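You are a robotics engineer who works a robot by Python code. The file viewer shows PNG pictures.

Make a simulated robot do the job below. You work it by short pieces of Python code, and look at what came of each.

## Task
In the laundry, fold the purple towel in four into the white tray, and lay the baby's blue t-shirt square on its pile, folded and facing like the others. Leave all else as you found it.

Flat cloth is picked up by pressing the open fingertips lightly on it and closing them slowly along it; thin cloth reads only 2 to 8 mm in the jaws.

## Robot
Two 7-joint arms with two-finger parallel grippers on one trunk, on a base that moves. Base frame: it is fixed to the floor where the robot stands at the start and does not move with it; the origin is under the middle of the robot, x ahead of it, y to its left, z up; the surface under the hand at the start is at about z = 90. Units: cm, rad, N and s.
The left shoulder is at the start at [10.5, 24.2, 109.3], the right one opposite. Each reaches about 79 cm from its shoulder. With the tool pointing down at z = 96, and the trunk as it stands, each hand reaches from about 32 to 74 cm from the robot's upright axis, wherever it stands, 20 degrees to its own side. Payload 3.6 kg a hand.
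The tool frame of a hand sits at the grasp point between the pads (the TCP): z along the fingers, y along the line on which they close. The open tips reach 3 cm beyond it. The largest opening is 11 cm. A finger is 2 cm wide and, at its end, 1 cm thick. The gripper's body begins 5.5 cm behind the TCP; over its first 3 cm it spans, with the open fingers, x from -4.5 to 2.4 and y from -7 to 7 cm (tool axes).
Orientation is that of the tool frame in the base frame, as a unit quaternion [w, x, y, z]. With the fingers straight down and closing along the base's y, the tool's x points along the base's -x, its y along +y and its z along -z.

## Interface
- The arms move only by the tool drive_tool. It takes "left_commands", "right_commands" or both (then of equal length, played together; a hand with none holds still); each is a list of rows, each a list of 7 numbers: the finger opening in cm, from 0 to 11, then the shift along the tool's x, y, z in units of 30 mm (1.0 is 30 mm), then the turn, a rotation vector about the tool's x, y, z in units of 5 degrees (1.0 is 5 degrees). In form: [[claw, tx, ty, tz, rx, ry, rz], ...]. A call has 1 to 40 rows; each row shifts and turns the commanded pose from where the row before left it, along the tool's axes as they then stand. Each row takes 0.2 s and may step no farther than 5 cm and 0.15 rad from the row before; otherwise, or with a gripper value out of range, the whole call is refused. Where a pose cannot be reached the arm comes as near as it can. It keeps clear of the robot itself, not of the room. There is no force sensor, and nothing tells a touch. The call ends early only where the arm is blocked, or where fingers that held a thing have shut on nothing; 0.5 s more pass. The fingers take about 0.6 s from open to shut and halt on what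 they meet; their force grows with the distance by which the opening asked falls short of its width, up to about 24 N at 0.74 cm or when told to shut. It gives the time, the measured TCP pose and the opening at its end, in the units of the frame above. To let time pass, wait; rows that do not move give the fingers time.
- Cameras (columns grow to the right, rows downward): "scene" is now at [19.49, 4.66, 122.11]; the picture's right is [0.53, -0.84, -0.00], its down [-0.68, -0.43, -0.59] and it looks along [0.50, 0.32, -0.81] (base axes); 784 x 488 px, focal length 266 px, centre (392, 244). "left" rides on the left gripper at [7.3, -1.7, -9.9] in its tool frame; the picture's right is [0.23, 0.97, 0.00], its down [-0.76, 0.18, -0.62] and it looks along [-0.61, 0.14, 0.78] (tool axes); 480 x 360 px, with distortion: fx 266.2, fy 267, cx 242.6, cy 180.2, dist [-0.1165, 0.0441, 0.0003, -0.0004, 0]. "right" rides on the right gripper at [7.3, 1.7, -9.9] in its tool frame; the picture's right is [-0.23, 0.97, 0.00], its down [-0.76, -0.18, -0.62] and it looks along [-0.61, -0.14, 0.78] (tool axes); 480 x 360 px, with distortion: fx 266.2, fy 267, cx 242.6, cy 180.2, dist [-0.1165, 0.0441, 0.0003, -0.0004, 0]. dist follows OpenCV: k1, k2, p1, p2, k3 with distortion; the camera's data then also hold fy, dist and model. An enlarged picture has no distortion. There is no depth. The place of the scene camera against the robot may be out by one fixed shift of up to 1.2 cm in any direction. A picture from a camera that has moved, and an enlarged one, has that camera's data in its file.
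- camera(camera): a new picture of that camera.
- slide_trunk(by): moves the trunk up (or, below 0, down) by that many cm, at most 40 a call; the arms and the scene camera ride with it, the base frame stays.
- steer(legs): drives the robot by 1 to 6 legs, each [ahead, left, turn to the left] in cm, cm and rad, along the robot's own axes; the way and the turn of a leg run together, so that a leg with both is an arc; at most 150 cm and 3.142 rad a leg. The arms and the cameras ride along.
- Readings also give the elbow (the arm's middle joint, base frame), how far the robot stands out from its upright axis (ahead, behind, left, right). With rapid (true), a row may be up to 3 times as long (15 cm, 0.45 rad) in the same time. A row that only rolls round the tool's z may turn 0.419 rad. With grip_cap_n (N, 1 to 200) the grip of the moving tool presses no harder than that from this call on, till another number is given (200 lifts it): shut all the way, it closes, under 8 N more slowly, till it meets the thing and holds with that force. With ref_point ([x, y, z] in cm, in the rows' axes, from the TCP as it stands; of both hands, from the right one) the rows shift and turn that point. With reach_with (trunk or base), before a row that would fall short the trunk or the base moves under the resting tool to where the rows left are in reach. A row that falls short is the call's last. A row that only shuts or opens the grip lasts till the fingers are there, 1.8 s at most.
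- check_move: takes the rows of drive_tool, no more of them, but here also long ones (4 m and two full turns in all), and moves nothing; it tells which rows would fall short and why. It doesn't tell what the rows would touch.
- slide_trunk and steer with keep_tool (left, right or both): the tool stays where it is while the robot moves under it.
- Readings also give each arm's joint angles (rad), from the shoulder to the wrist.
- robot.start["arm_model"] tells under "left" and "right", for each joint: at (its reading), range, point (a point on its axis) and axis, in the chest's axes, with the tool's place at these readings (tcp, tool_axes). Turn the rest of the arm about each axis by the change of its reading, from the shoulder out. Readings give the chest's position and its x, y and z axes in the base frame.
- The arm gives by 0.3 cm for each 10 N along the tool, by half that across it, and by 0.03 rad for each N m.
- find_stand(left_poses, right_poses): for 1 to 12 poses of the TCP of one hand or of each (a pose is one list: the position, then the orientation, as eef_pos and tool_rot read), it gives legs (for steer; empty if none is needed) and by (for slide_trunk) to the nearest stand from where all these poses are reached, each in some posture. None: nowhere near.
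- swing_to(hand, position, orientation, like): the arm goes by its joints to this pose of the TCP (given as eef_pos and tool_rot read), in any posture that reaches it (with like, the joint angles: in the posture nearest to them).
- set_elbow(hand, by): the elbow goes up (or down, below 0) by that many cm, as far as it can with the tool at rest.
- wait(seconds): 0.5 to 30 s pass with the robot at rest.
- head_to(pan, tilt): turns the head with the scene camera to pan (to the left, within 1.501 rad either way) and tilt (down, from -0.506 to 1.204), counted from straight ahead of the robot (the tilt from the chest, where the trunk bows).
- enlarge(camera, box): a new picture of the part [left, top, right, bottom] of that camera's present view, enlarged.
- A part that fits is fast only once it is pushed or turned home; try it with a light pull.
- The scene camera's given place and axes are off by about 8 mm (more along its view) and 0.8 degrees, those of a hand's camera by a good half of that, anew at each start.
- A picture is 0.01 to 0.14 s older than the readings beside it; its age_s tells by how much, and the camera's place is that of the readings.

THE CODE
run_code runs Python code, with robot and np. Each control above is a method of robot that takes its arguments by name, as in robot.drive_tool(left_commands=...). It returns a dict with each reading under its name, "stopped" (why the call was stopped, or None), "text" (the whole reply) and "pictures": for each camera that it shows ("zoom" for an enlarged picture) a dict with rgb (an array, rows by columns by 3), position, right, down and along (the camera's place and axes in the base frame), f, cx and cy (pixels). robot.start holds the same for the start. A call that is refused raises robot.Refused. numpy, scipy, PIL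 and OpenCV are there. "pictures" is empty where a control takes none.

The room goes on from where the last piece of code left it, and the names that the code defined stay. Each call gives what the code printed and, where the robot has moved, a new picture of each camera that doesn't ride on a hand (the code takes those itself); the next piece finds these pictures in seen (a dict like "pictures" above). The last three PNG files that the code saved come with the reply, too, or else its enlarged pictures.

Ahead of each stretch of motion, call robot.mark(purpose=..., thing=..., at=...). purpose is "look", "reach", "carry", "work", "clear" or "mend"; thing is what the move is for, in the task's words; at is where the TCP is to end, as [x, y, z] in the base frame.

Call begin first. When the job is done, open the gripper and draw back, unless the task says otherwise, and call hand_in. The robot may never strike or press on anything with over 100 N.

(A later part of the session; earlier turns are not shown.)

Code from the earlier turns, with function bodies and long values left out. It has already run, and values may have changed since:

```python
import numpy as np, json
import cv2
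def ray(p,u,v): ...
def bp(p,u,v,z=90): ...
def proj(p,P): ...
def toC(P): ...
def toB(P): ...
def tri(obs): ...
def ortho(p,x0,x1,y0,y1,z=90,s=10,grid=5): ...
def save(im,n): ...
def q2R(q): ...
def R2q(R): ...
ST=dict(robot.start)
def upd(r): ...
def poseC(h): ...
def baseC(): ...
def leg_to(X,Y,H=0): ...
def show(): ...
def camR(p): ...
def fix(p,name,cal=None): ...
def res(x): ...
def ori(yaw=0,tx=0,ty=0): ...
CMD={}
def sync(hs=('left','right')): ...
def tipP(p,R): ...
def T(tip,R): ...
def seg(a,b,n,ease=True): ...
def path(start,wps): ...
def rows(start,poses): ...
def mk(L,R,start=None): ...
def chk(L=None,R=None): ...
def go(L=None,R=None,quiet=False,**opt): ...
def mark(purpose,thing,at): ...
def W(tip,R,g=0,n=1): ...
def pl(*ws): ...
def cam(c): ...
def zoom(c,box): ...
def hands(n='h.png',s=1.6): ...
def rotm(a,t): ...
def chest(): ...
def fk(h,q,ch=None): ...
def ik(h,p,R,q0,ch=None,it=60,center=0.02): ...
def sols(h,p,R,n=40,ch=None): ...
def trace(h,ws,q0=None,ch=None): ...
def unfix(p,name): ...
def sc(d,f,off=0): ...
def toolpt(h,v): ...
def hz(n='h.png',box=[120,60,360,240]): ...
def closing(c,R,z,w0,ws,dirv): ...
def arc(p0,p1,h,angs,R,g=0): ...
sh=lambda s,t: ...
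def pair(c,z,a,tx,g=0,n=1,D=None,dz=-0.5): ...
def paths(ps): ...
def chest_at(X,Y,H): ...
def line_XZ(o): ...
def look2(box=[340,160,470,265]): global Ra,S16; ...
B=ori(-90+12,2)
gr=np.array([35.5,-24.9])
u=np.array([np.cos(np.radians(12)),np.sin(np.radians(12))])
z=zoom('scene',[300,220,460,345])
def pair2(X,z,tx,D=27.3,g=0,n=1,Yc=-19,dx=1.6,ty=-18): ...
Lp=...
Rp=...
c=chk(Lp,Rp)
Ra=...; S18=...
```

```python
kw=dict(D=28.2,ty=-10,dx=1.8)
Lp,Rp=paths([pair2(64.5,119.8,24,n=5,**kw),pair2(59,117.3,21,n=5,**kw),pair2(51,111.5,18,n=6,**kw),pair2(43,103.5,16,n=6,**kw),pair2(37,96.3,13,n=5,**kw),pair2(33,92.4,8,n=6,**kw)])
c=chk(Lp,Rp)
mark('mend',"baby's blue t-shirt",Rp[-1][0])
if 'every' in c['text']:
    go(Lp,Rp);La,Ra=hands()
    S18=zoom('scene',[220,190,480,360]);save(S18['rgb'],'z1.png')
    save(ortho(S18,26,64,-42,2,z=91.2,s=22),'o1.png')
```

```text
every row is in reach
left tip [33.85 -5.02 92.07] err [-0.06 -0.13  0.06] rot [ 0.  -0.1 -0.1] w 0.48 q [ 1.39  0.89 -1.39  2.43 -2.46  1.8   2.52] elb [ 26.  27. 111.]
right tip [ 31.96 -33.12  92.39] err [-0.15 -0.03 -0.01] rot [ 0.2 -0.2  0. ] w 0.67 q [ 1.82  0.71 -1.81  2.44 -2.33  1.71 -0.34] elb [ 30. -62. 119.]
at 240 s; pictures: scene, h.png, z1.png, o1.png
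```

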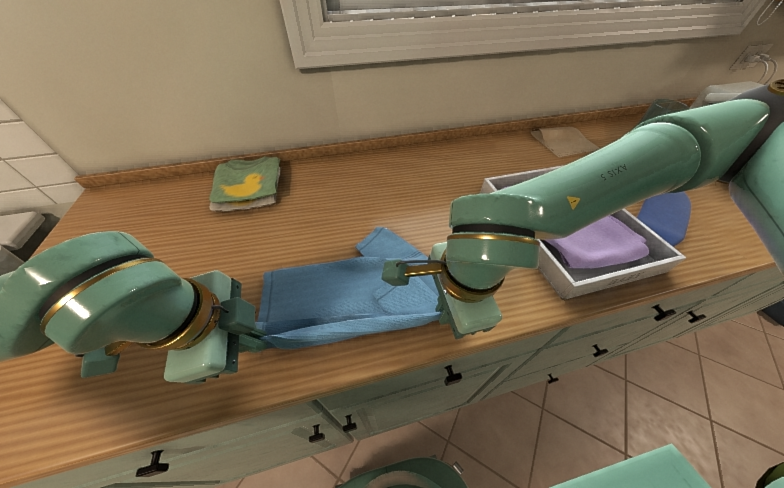

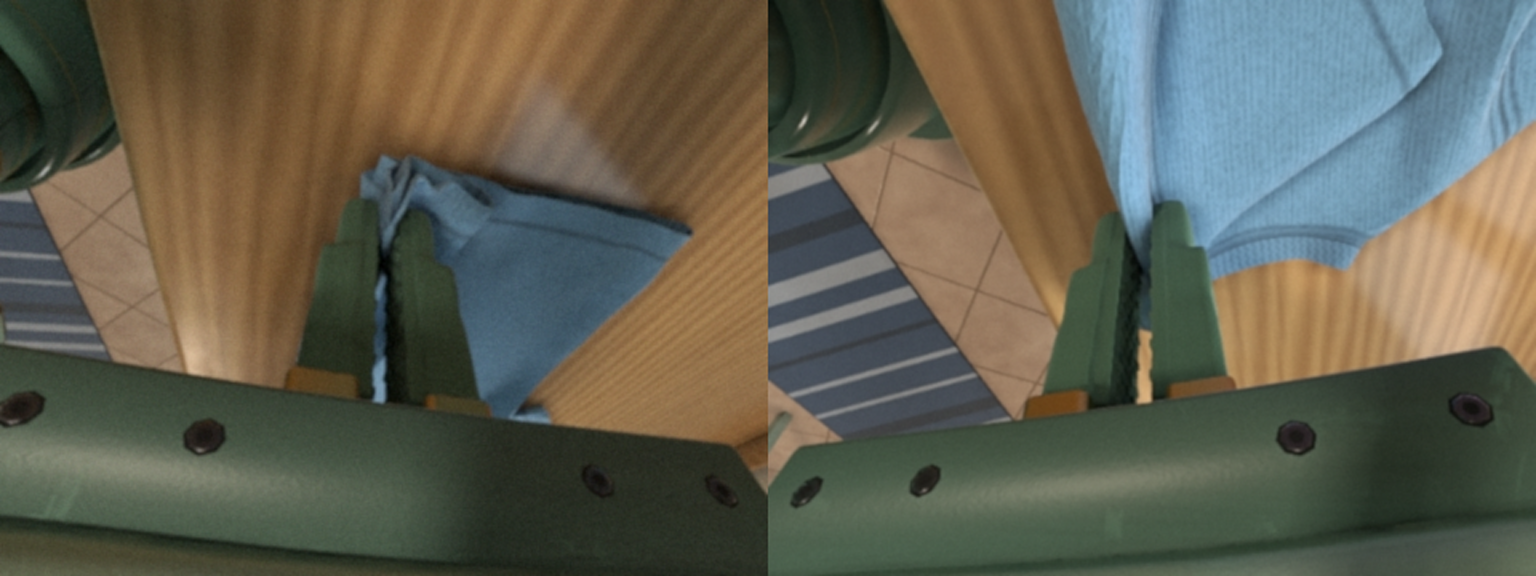

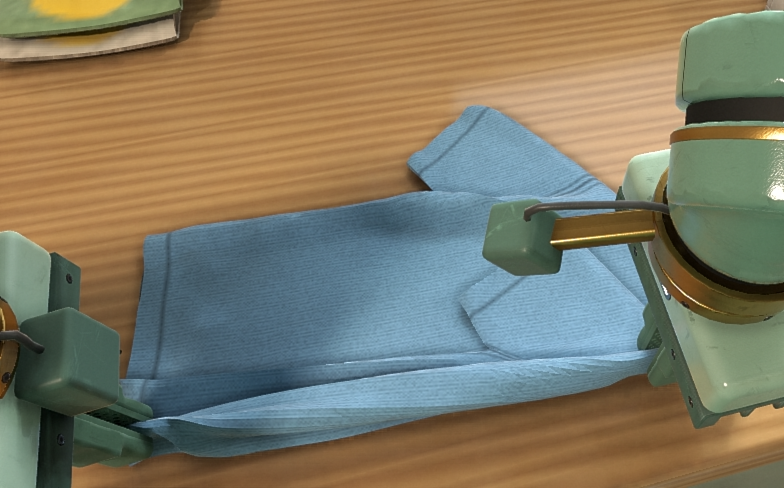

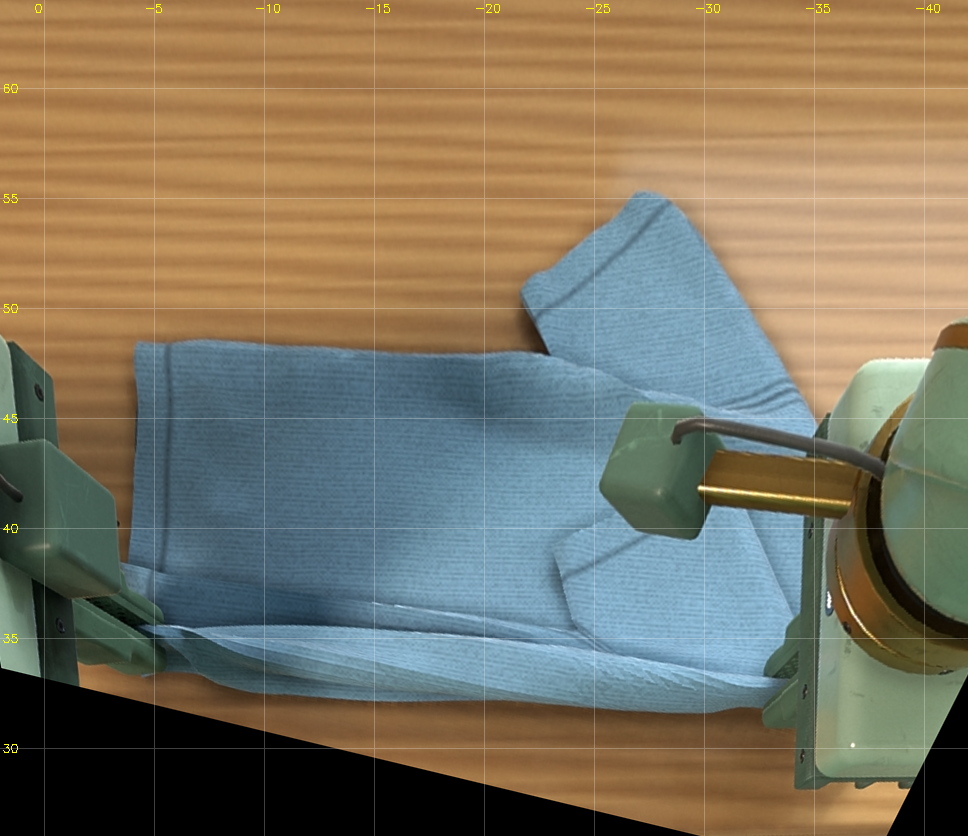

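```python
Lp=path(CMD['left'],[W([33.4,-4.9,92.2],ori(270,7,-10),2.8,4),W([31.3,-4.9,93.4],ori(270,1,-8),3,3),W([31.5,-4.5,98],ori(255,0,-3),3,4),W([38,-3.5,101],ori(175,0,0),3,10),W([43,-3.5,101],ori(90,0,0),3,11)])
Rp=path(CMD['right'],[W([31.7,-33.1,92.5],ori(-90,7),2.8,4),W([30.2,-33.1,93.8],ori(-90,2),3,3),W([30.8,-33.4,98.5],ori(-90,0),3,4),W([40,-34,102],ori(-90,0),3.5,10),W([47,-33,101.5],ori(-90,0),3.5,11)])
c=chk(Lp,Rp)
mark('clear',"baby's blue t-shirt",Rp[-1][0])
if 'every' in c['text']:
    go(Lp,Rp);La,Ra=hands()
    S18=zoom('scene',[230,205,490,370]);save(S18['rgb'],'z1.png')
    save(ortho(S18,26,62,-42,2,z=91.2,s=22),'o1.png')
```

```text
every row is in reach
left tip [ 42.95  -3.63 101.04] err [-0.05 -0.13  0.04] rot [ 0.   0.  -0.2] w 3.08 q [ 2.02  0.69 -1.76  1.93 -1.92  1.81 -0.92] elb [ 30.  22. 125.]
right tip [ 46.89 -33.08 101.55] err [-0.11 -0.09  0.05] rot [ 0.2  0.1 -0.1] w 3.36 q [ 1.98  0.57 -1.73  1.72 -1.94  1.84 -1.02] elb [ 32. -58. 124.]
at 247 s; pictures: scene, h.png, z1.png, o1.png
```

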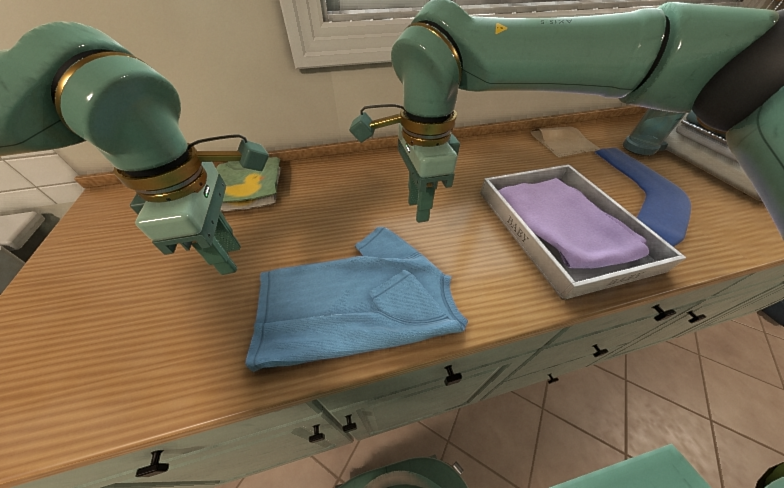

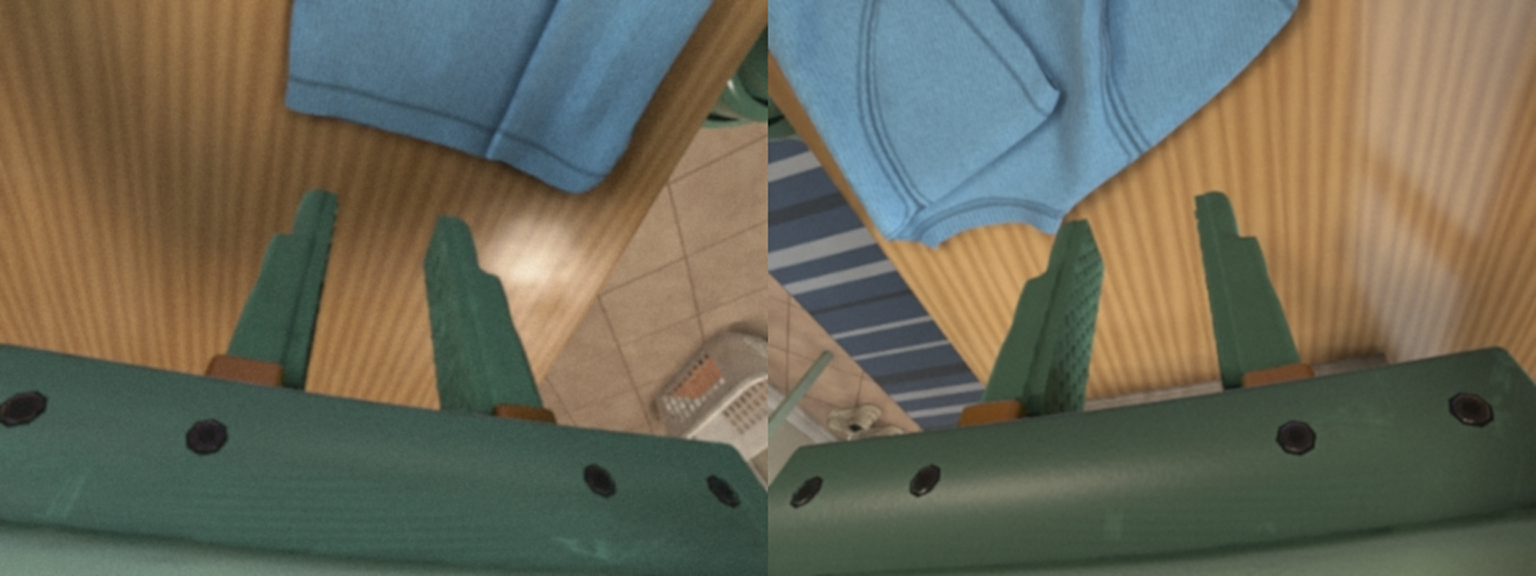

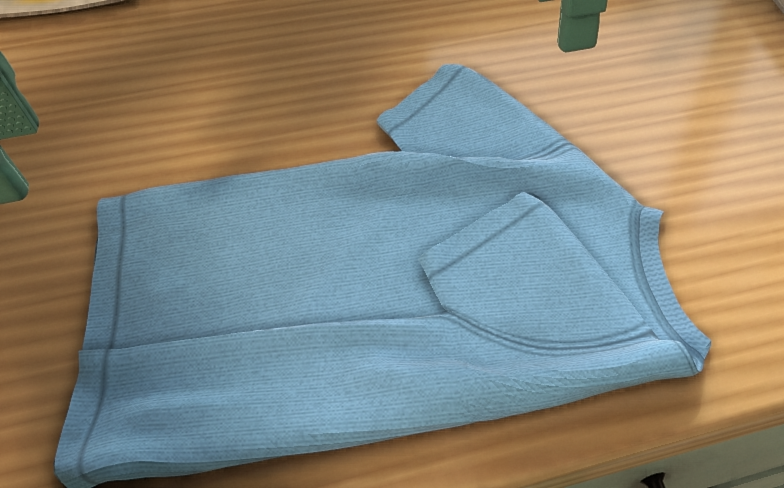

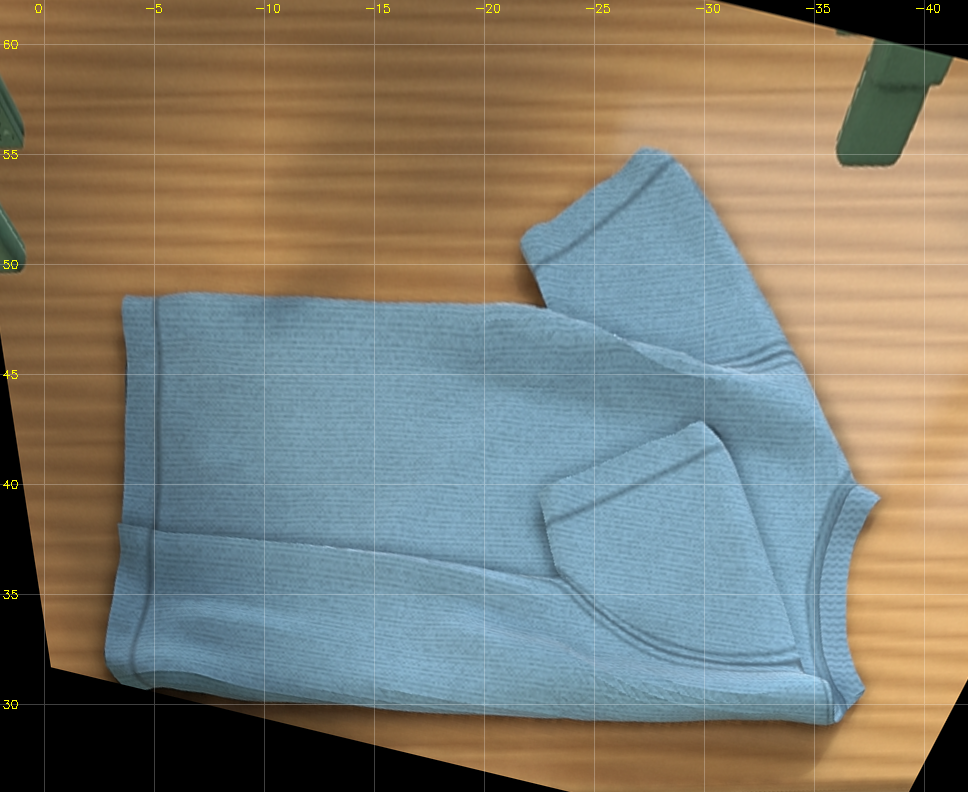

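```python
print('hemF by left cam',toC(bp(La,286/1.6,106/1.6,90.7)).round(1),toC(bp(La,293/1.6,5/1.6,90.7)).round(1),'sleeve by right',toC(bp(Ra,(1297-768)/1.6,10/1.6,90.9)).round(1))
A,B=ori(90),ori(-90)
gl=np.array([46.5,-6.0]);gr=np.array([52.4,-27.2])
Lp=path(CMD['left'],[W([*(gl+[-0.2,0.2]),93.5],A,3.1,5),W([*gl,89.9],A,3.1,5)])
Rp=path(CMD['right'],[W([*(gr+[-0.4,-0.4]),94],B,3.5,5),W([*gr,90.35],B,3.5,5)])
c=chk(Lp,Rp)
mark('reach',"baby's blue t-shirt",Rp[-1][0])
if 'every' in c['text']: go(Lp,Rp)
hz();
```

```text
hemF by left cam [48.5 -3.2 90.7] [48.7 -8.  90.7] sleeve by right [ 55.1 -28.8  90.9]
every row is in reach
left tip [46.44 -6.1  90.09] err [-0.05 -0.09  0.19] rot [-0.1  0.1  0. ] w 3.08 q [ 1.78  0.56 -1.82  1.74 -2.04  1.6  -0.86] elb [ 33.  19. 118.]
right tip [ 52.22 -27.19  90.52] err [-0.19  0.01  0.17] rot [ 0.  -0.3  0. ] w 3.38 q [ 1.75  0.31 -1.78  1.37 -2.    1.65 -1.02] elb [ 36. -50. 118.]
at 250 s; pictures: scene, h.png
```

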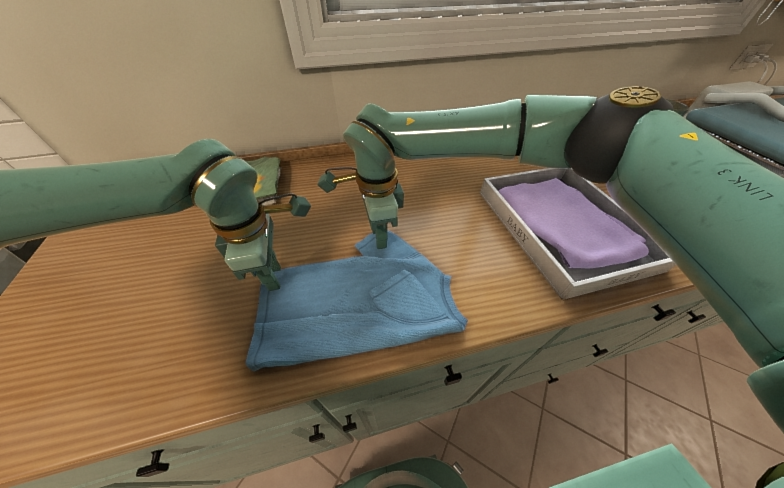

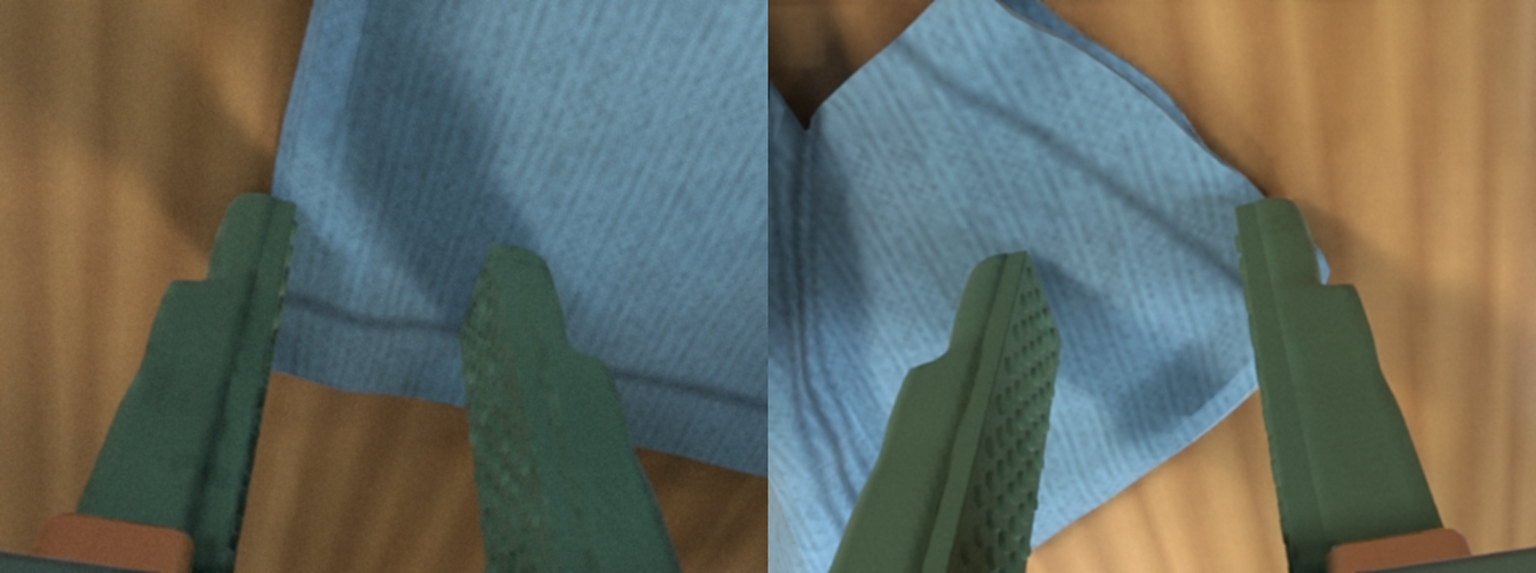

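```python
wl=[2.6,2.1,1.6,1.1,0.6,0,0,0];wr=[2.9,2.4,1.9,1.4,0.9,0.4,0,0]
mark('work',"baby's blue t-shirt",T([gr[0]-1.7,gr[1],90.35],B))
go(closing(gl,A,89.87,3.0,wl,[-1,0]),closing(gr,B,90.35,3.4,wr,[-1,0]))
if ST['left_grip_width']>0.2 and ST['right_grip_width']>0.2:
    aL=([45.0,-6.0,90.1],[39.0,-6.0,91.9]);aR=([50.7,-27.2,90.6],[37.0,-27.2,92.7])
    angs=[5,15,28,42,56,70,84,98,112,126,140,153,165,174]
    tl=np.linspace(0,1,len(angs))
    Lp=arc(*aL,3.0,angs,[ori(90,24*t) for t in tl]);Rp=arc(*aR,5.8,angs,[ori(-90,19*t) for t in tl])
    c=chk(Lp,Rp)
    mark('work',"baby's blue t-shirt",Rp[-1][0])
    if 'every' in c['text']: go(Lp,Rp)
La,Ra=hands()
S18=zoom('scene',[230,205,490,370]);save(S18['rgb'],'z1.png')
save(ortho(S18,26,56,-42,2,z=91.5,s=22),'o1.png')
```

```text
left tip [45.   -6.19 90.09] err [-0.02 -0.18  0.22] rot [-0.  -0.4 -0.1] w 0.25 q [ 1.78  0.58 -1.82  1.82 -2.06  1.6  -0.8 ] elb [ 33.  19. 119.]
right tip [ 50.55 -27.23  90.53] err [-0.16 -0.03  0.18] rot [ 0.2 -0.3 -0.1] w 0.39 q [ 1.75  0.34 -1.78  1.47 -2.02  1.64 -0.95] elb [ 35. -51. 118.]
every row is in reach
left tip [38.91 -6.15 92.24] err [-0.1  -0.16  0.03] rot [0.1 0.2 0. ] w 0.25 q [ 1.86  0.65 -1.92  2.39 -2.62  1.68 -0.25] elb [ 32.  22. 120.]
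right tip [ 36.89 -27.31  93.35] err [-0.13 -0.1   0.05] rot [-0.1  0.3 -0. ] w 0.39 q [ 1.87  0.47 -1.84  2.31 -2.46  1.72 -0.22] elb [ 34. -55. 121.]
at 255 s; pictures: scene, h.png, z1.png, o1.png
```

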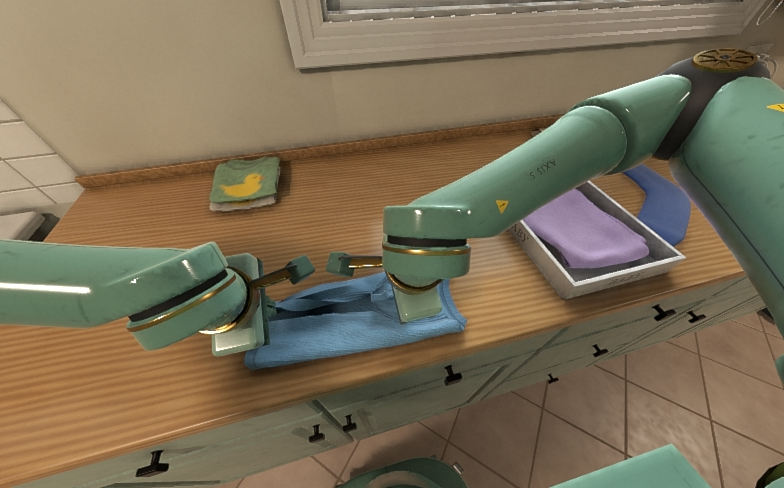

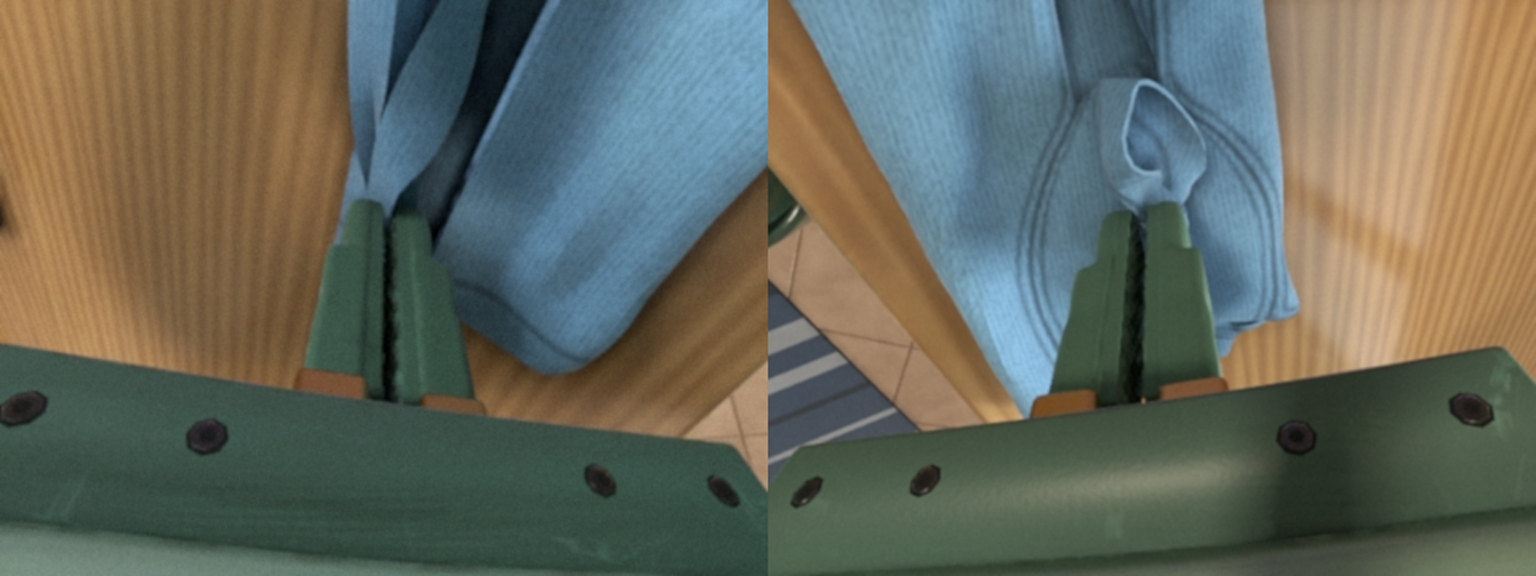

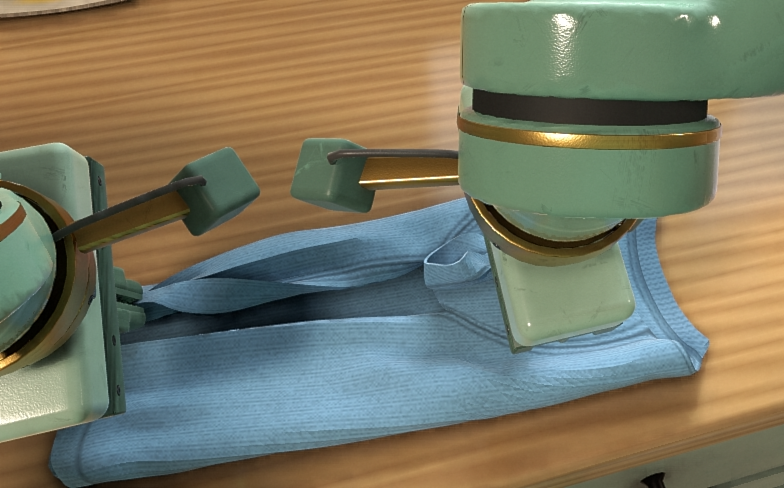

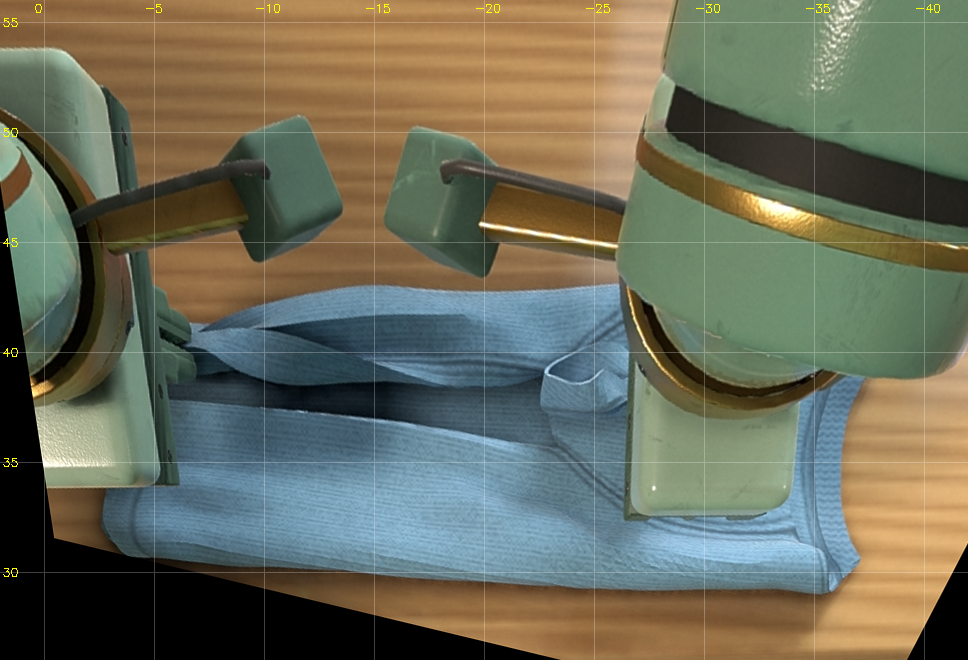

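```python
Lp=path(CMD['left'],[W([38.3,-6,92.0],ori(90,24),0,3),W([37.9,-6,92.4],ori(90,22),2.2,4),W([34.5,-6,92.6],ori(90,13),2.2,5),W([33.6,-5,95.5],ori(90,8),2.4,3),W([36,0,101],ori(90,2),3,4)])
Rp=path(CMD['right'],[W([36.3,-27.2,93.0],ori(-90,19),0,3),W([35.9,-27.2,93.3],ori(-90,18),2.2,4),W([31.3,-27.2,93.1],ori(-90,7),2.2,5),W([30.6,-28,96],ori(-90,3),2.4,3),W([34,-35,102],ori(-90,0),3,4)])
c=chk(Lp,Rp)
mark('clear',"baby's blue t-shirt",Rp[-1][0])
if 'every' in c['text']: go(Lp,Rp)
La,Ra=hands()
S18=zoom('scene',[230,235,490,385]);save(S18['rgb'],'z1.png')
save(ortho(S18,26,52,-42,2,z=91.5,s=22),'o1.png')
```

```text
every row is in reach
left tip [ 3.5940e+01 -8.0000e-02  1.0102e+02] err [-0.06 -0.08  0.02] rot [-0.1 -0.  -0.4] w 3.13 q [ 2.06  0.9  -1.76  2.27 -1.95  1.8  -0.78] elb [ 26.  27. 125.]
right tip [ 33.89 -35.17 102.02] err [-0.11 -0.16  0.02] rot [-0.1  0.1 -0.1] w 2.88 q [ 2.    0.79 -1.64  2.27 -1.94  1.88 -0.7 ] elb [ 28. -64. 124.]
at 260 s; pictures: scene, h.png, z1.png, o1.png
```

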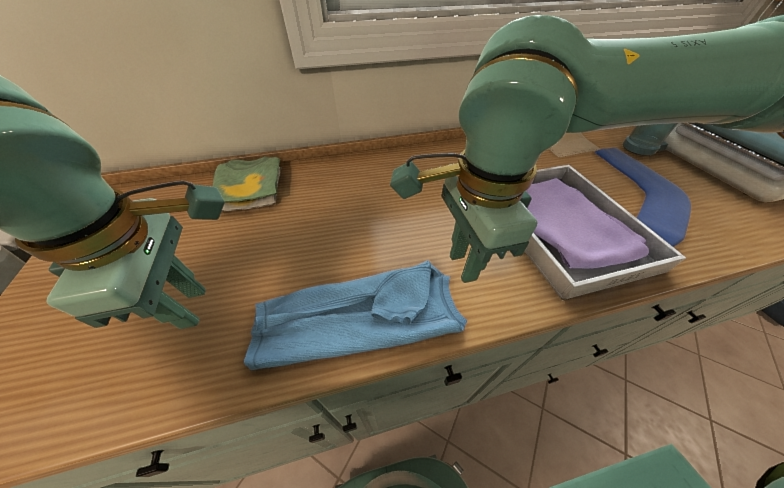

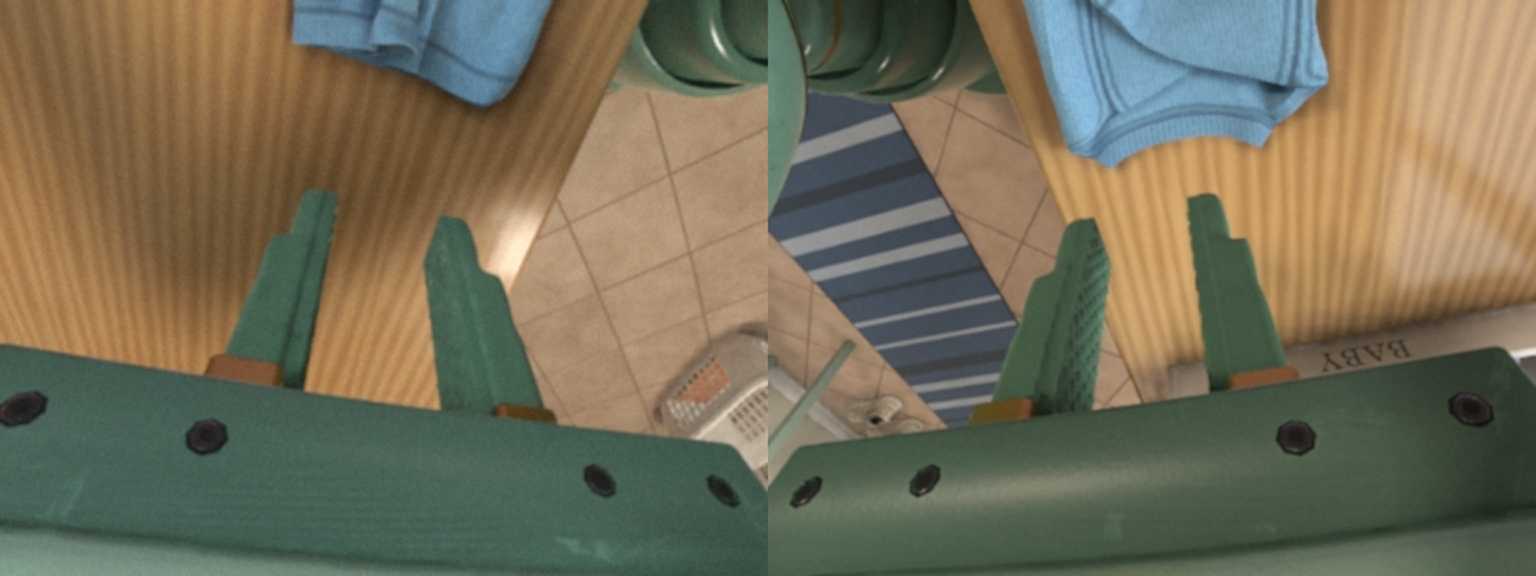

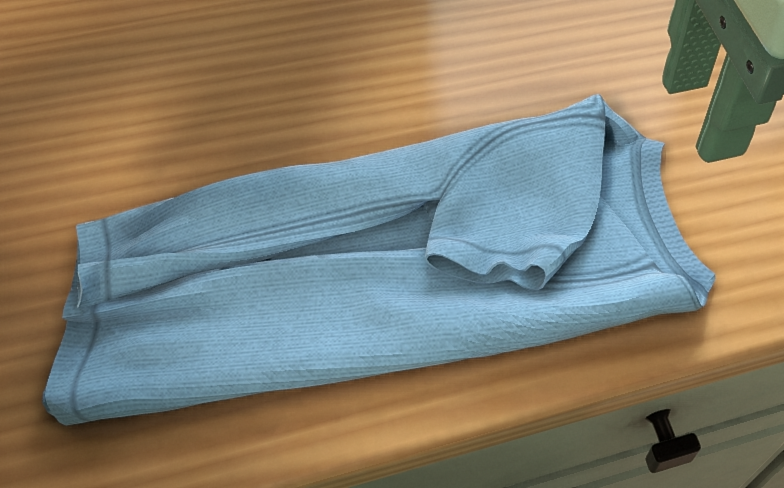

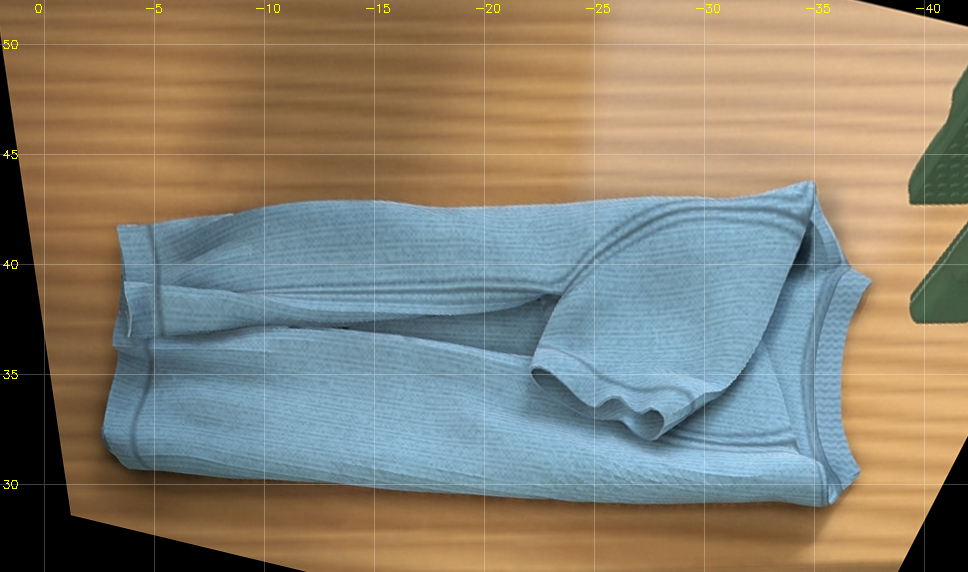

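```python
G=ori(-182);gc=np.array([36.5,-6.2])
Lp=path(CMD['left'],[W([38,12,104],ori(90),3,7),W([39,16,105],ori(90),3,5),W([39,16,105],ori(90),3,8)])
Rp=path(CMD['right'],[W([36,-20,101],ori(-135),4.2,8),W([*(gc+[0,-0.5]),95.5],G,4.2,7),W([*gc,90.45],G,4.2,5)])
c=chk(Lp,Rp)
mark('reach',"baby's blue t-shirt",Rp[-1][0])
if 'every' in c['text']: go(Lp,Rp)
z=zoom('right',[120,60,360,240]);save(cv2.resize(z['rgb'],None,fx=2,fy=2,interpolation=cv2.INTER_CUBIC),'r.png')
```

```text
every row is in reach
left tip [ 38.97  15.89 105.08] err [-0.03 -0.1   0.08] rot [-0.3 -0.  -0.3] w 3.13 q [ 2.27  1.25 -1.89  2.03 -2.03  2.07 -1.51] elb [ 16.  34. 123.]
right tip [36.35 -6.3  90.6 ] err [-0.15 -0.1   0.15] rot [0.  0.1 0.1] w 4.16 q [ 1.6  -0.18 -1.61  1.45 -2.28  1.87  1.06] elb [ 35. -35. 114.]
at 264 s; pictures: scene, r.png
```

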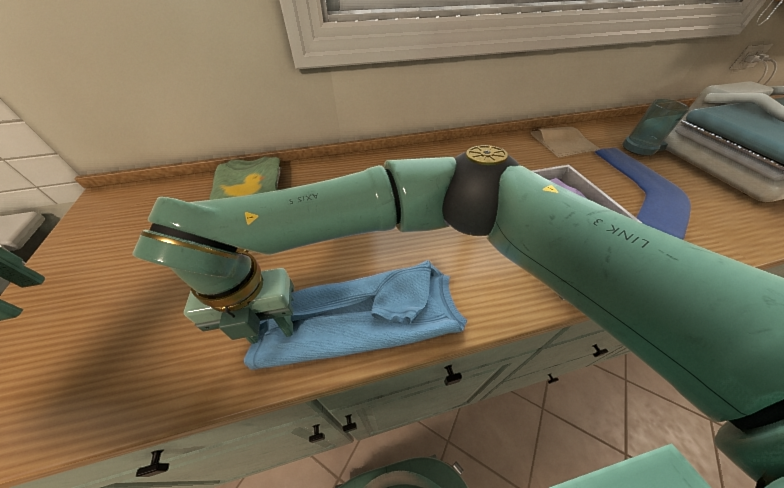

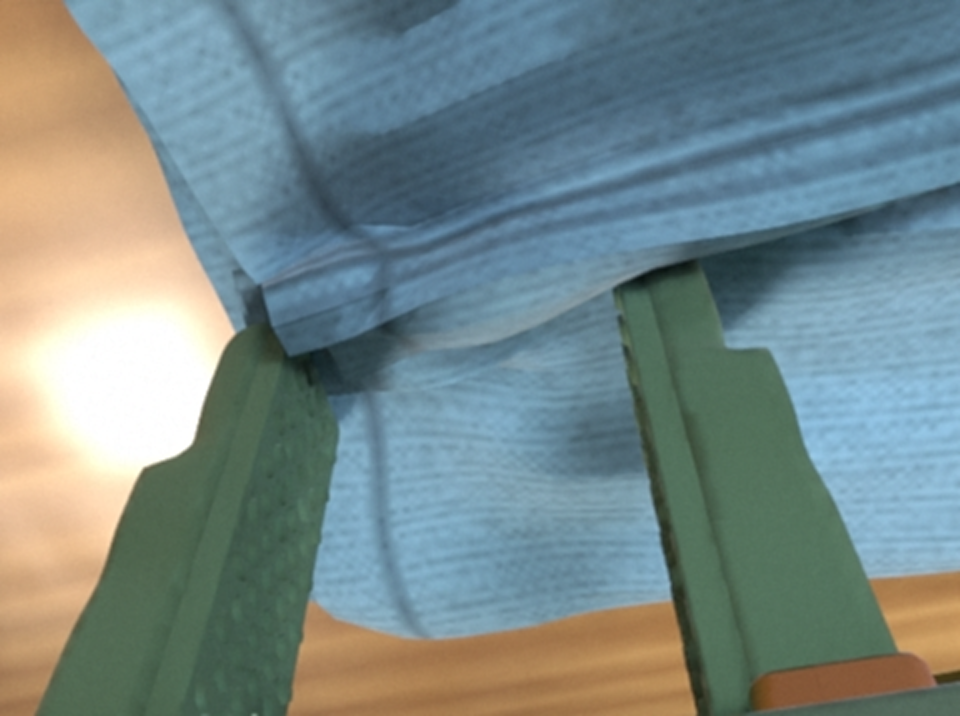

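```python
mark('work',"baby's blue t-shirt",T([gc[0],gc[1]-1.7,90.35],G))
go(None,closing(gc,G,90.35,4.2,[3.7,3.2,2.7,2.2,1.7,1.2,0.7,0,0],[0.1,-0.9]))
aR=([36.7,-8.0,90.6],[36.2,-31.6,93.8])
if ST['right_grip_width']>0.5:
    angs=[5,15,27,39,51,63,75,87,96]
    tl=np.array(angs)/170*52
    Rp=arc(*aR,9.5,angs,[ori(-182+a/170*3,0,t) for t,a in zip(tl,angs)])
    c=chk(None,Rp)
    mark('work',"baby's blue t-shirt",Rp[-1][0])
    if 'every' in c['text']: go(None,Rp)
hands()
z=zoom('scene',[290,190,510,360]);save(z['rgb'],'z1.png')
```

```text
right tip [36.51 -8.   90.66] err [-0.19  0.07  0.31] rot [0.5 0.1 0.2] w 0.71 q [ 1.6  -0.11 -1.61  1.52 -2.28  1.86  1.08] elb [ 35. -37. 114.]
every row is in reach
right tip [ 36.27 -21.13 101.77] err [-0.16 -0.1  -0.05] rot [ 0.2 -0.1 -0.1] w 0.67 q [ 1.44  0.6  -1.14  2.16 -2.1   1.68  1.  ] elb [ 31. -59. 111.]
at 269 s; pictures: scene, h.png, z1.png
```

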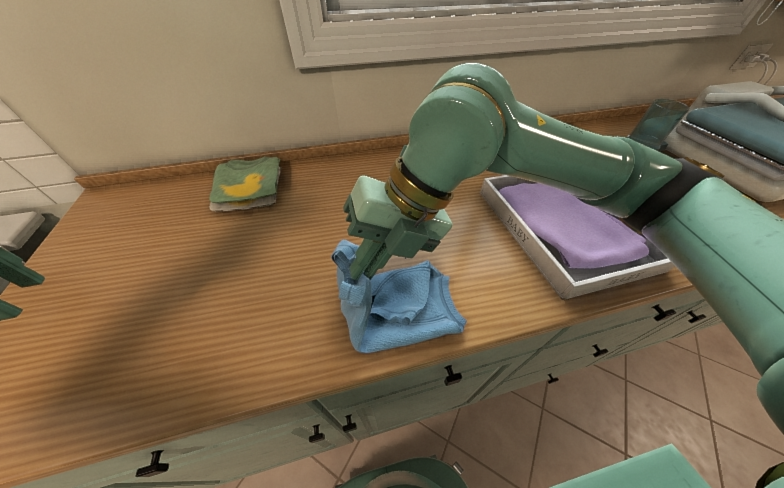

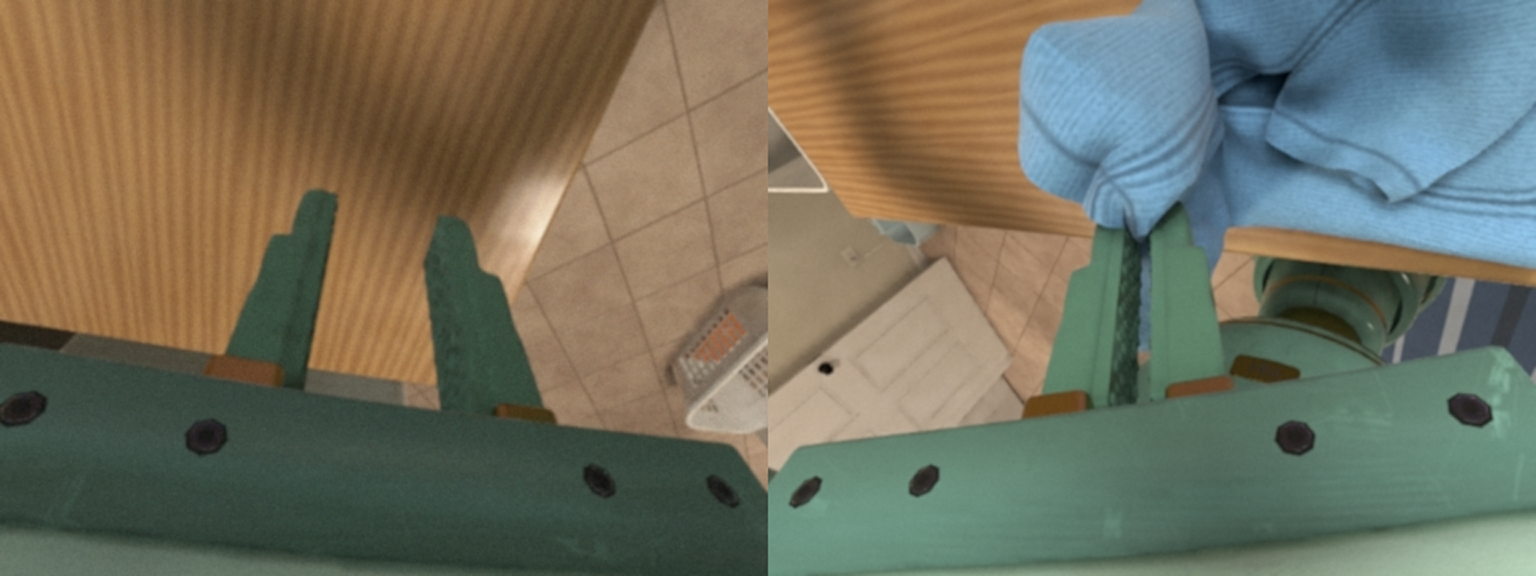

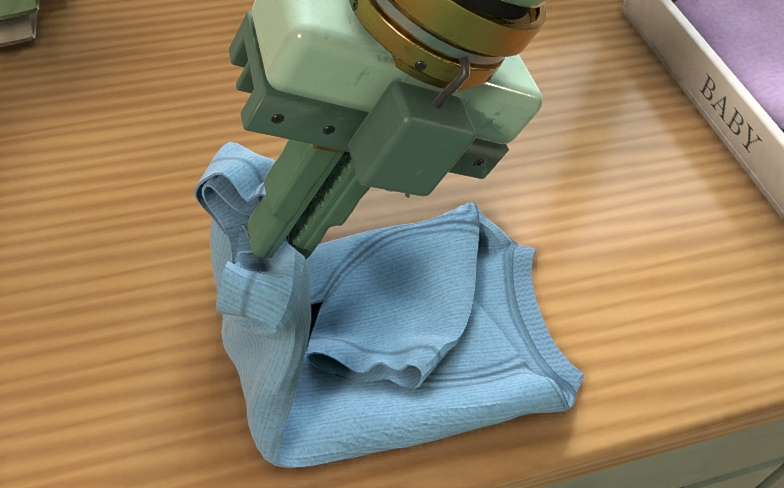

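```python
angs=[104,115,127,139,151,162,171,176]
tl=np.minimum(np.array(angs)/170*52,40)
Rp=arc(*aR,9.5,angs,[ori(-182+a/170*3,0,t) for t,a in zip(tl,angs)])
c=chk(None,Rp)
mark('work',"baby's blue t-shirt",Rp[-1][0])
if 'every' in c['text']: go(None,Rp)
La,Ra=hands()
S19=zoom('scene',[320,235,510,370]);save(S19['rgb'],'z1.png')
save(ortho(S19,26,52,-42,-14,z=92,s=25),'o1.png')
```

```text
every row is in reach
right tip [ 36.09 -31.71  94.45] err [-0.11 -0.13 -0.01] rot [-0.1  0.1 -0.1] w 0.64 q [ 1.02  1.04 -0.99  2.23 -1.88  1.34  0.61] elb [ 19. -69. 108.]
at 271 s; pictures: scene, h.png, z1.png, o1.png
```

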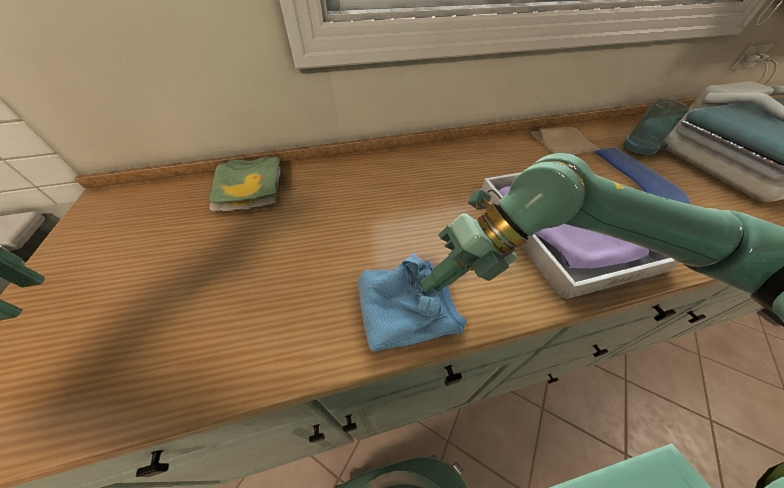

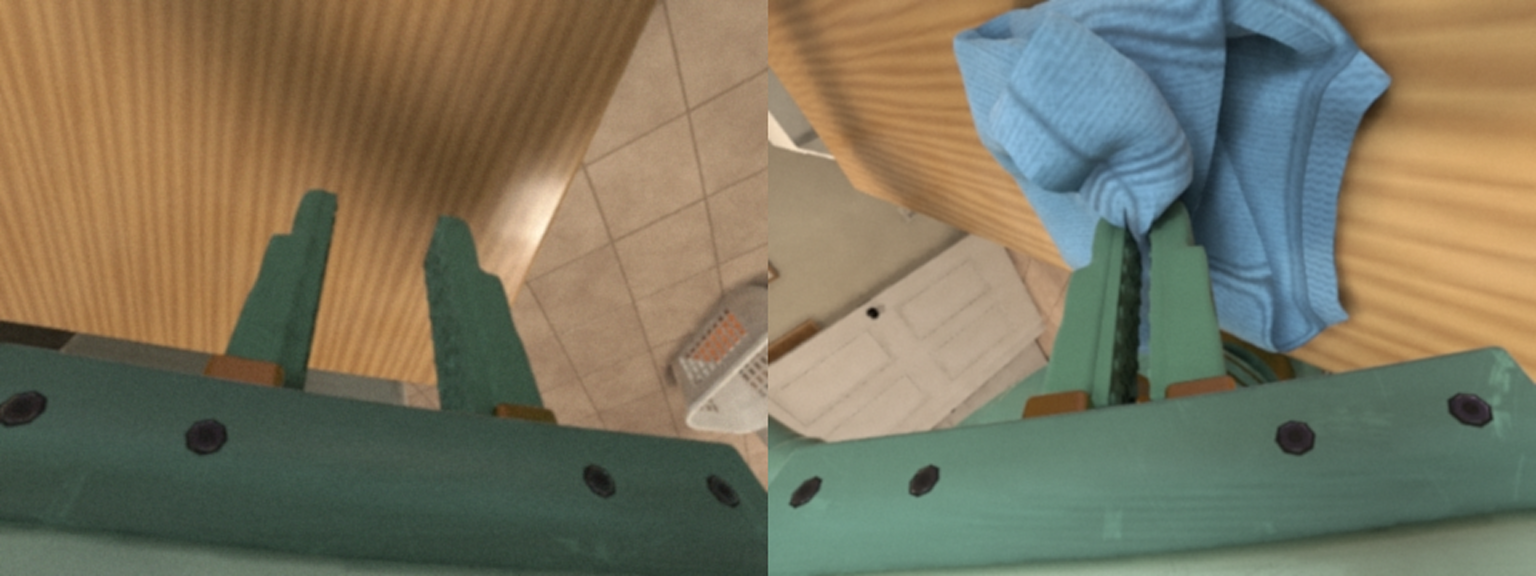

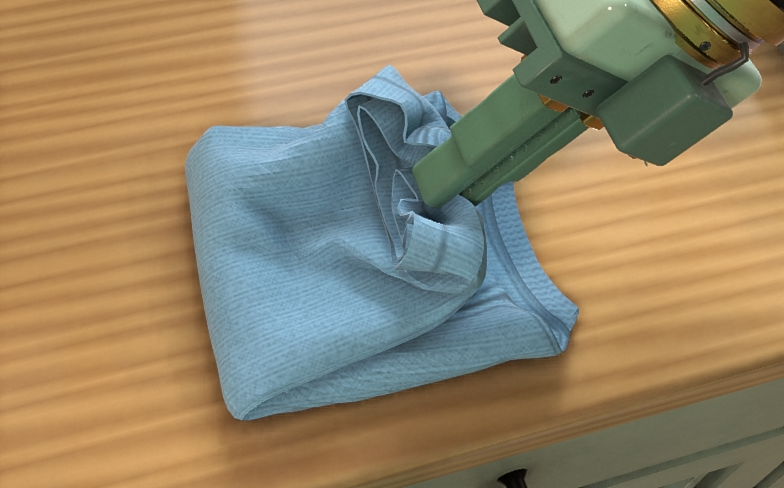

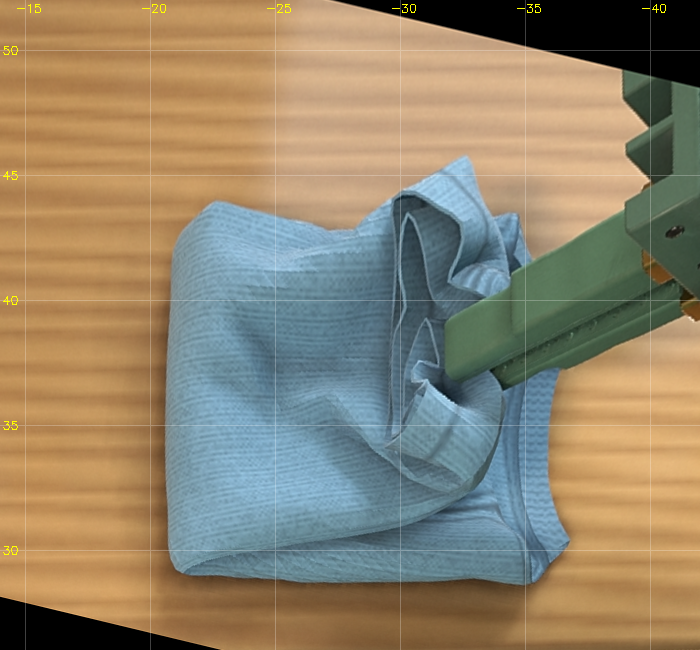

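```python
yw=-179
Rp=path(CMD['right'],[W([35.6,-29.2,96],ori(yw,0,38),0,4),W([35.4,-29.6,94.4],ori(yw,0,38),0,3)])
mark('work',"baby's blue t-shirt",Rp[-1][0]);go(None,Rp)
Rp=path(CMD['right'],[W([35.4,-29.3,94.9],ori(yw,0,34),2.2,3),W([35.4,-28.9,95.1],ori(yw,0,22),4.5,3)])
mark('clear',"baby's blue t-shirt",Rp[-1][0]);go(None,Rp)
La,Ra=hands()
S19=zoom('scene',[320,235,510,370]);save(S19['rgb'],'z1.png')
save(ortho(S19,26,52,-42,-14,z=92,s=25),'o1.png')
```

```text
right tip [ 35.27 -29.74  94.39] err [-0.14 -0.15 -0.01] rot [ 0.1  0.1 -0.2] w 0.64 q [ 1.06  0.98 -1.02  2.27 -1.98  1.37  0.71] elb [ 21. -68. 107.]
right tip [ 35.23 -29.05  95.07] err [-0.17 -0.16 -0.03] rot [0.2 0.1 0.1] w 4.46 q [ 1.31  0.82 -1.19  2.26 -2.18  1.71  0.83] elb [ 27. -64. 109.]
at 274 s; pictures: scene, h.png, z1.png, o1.png
```

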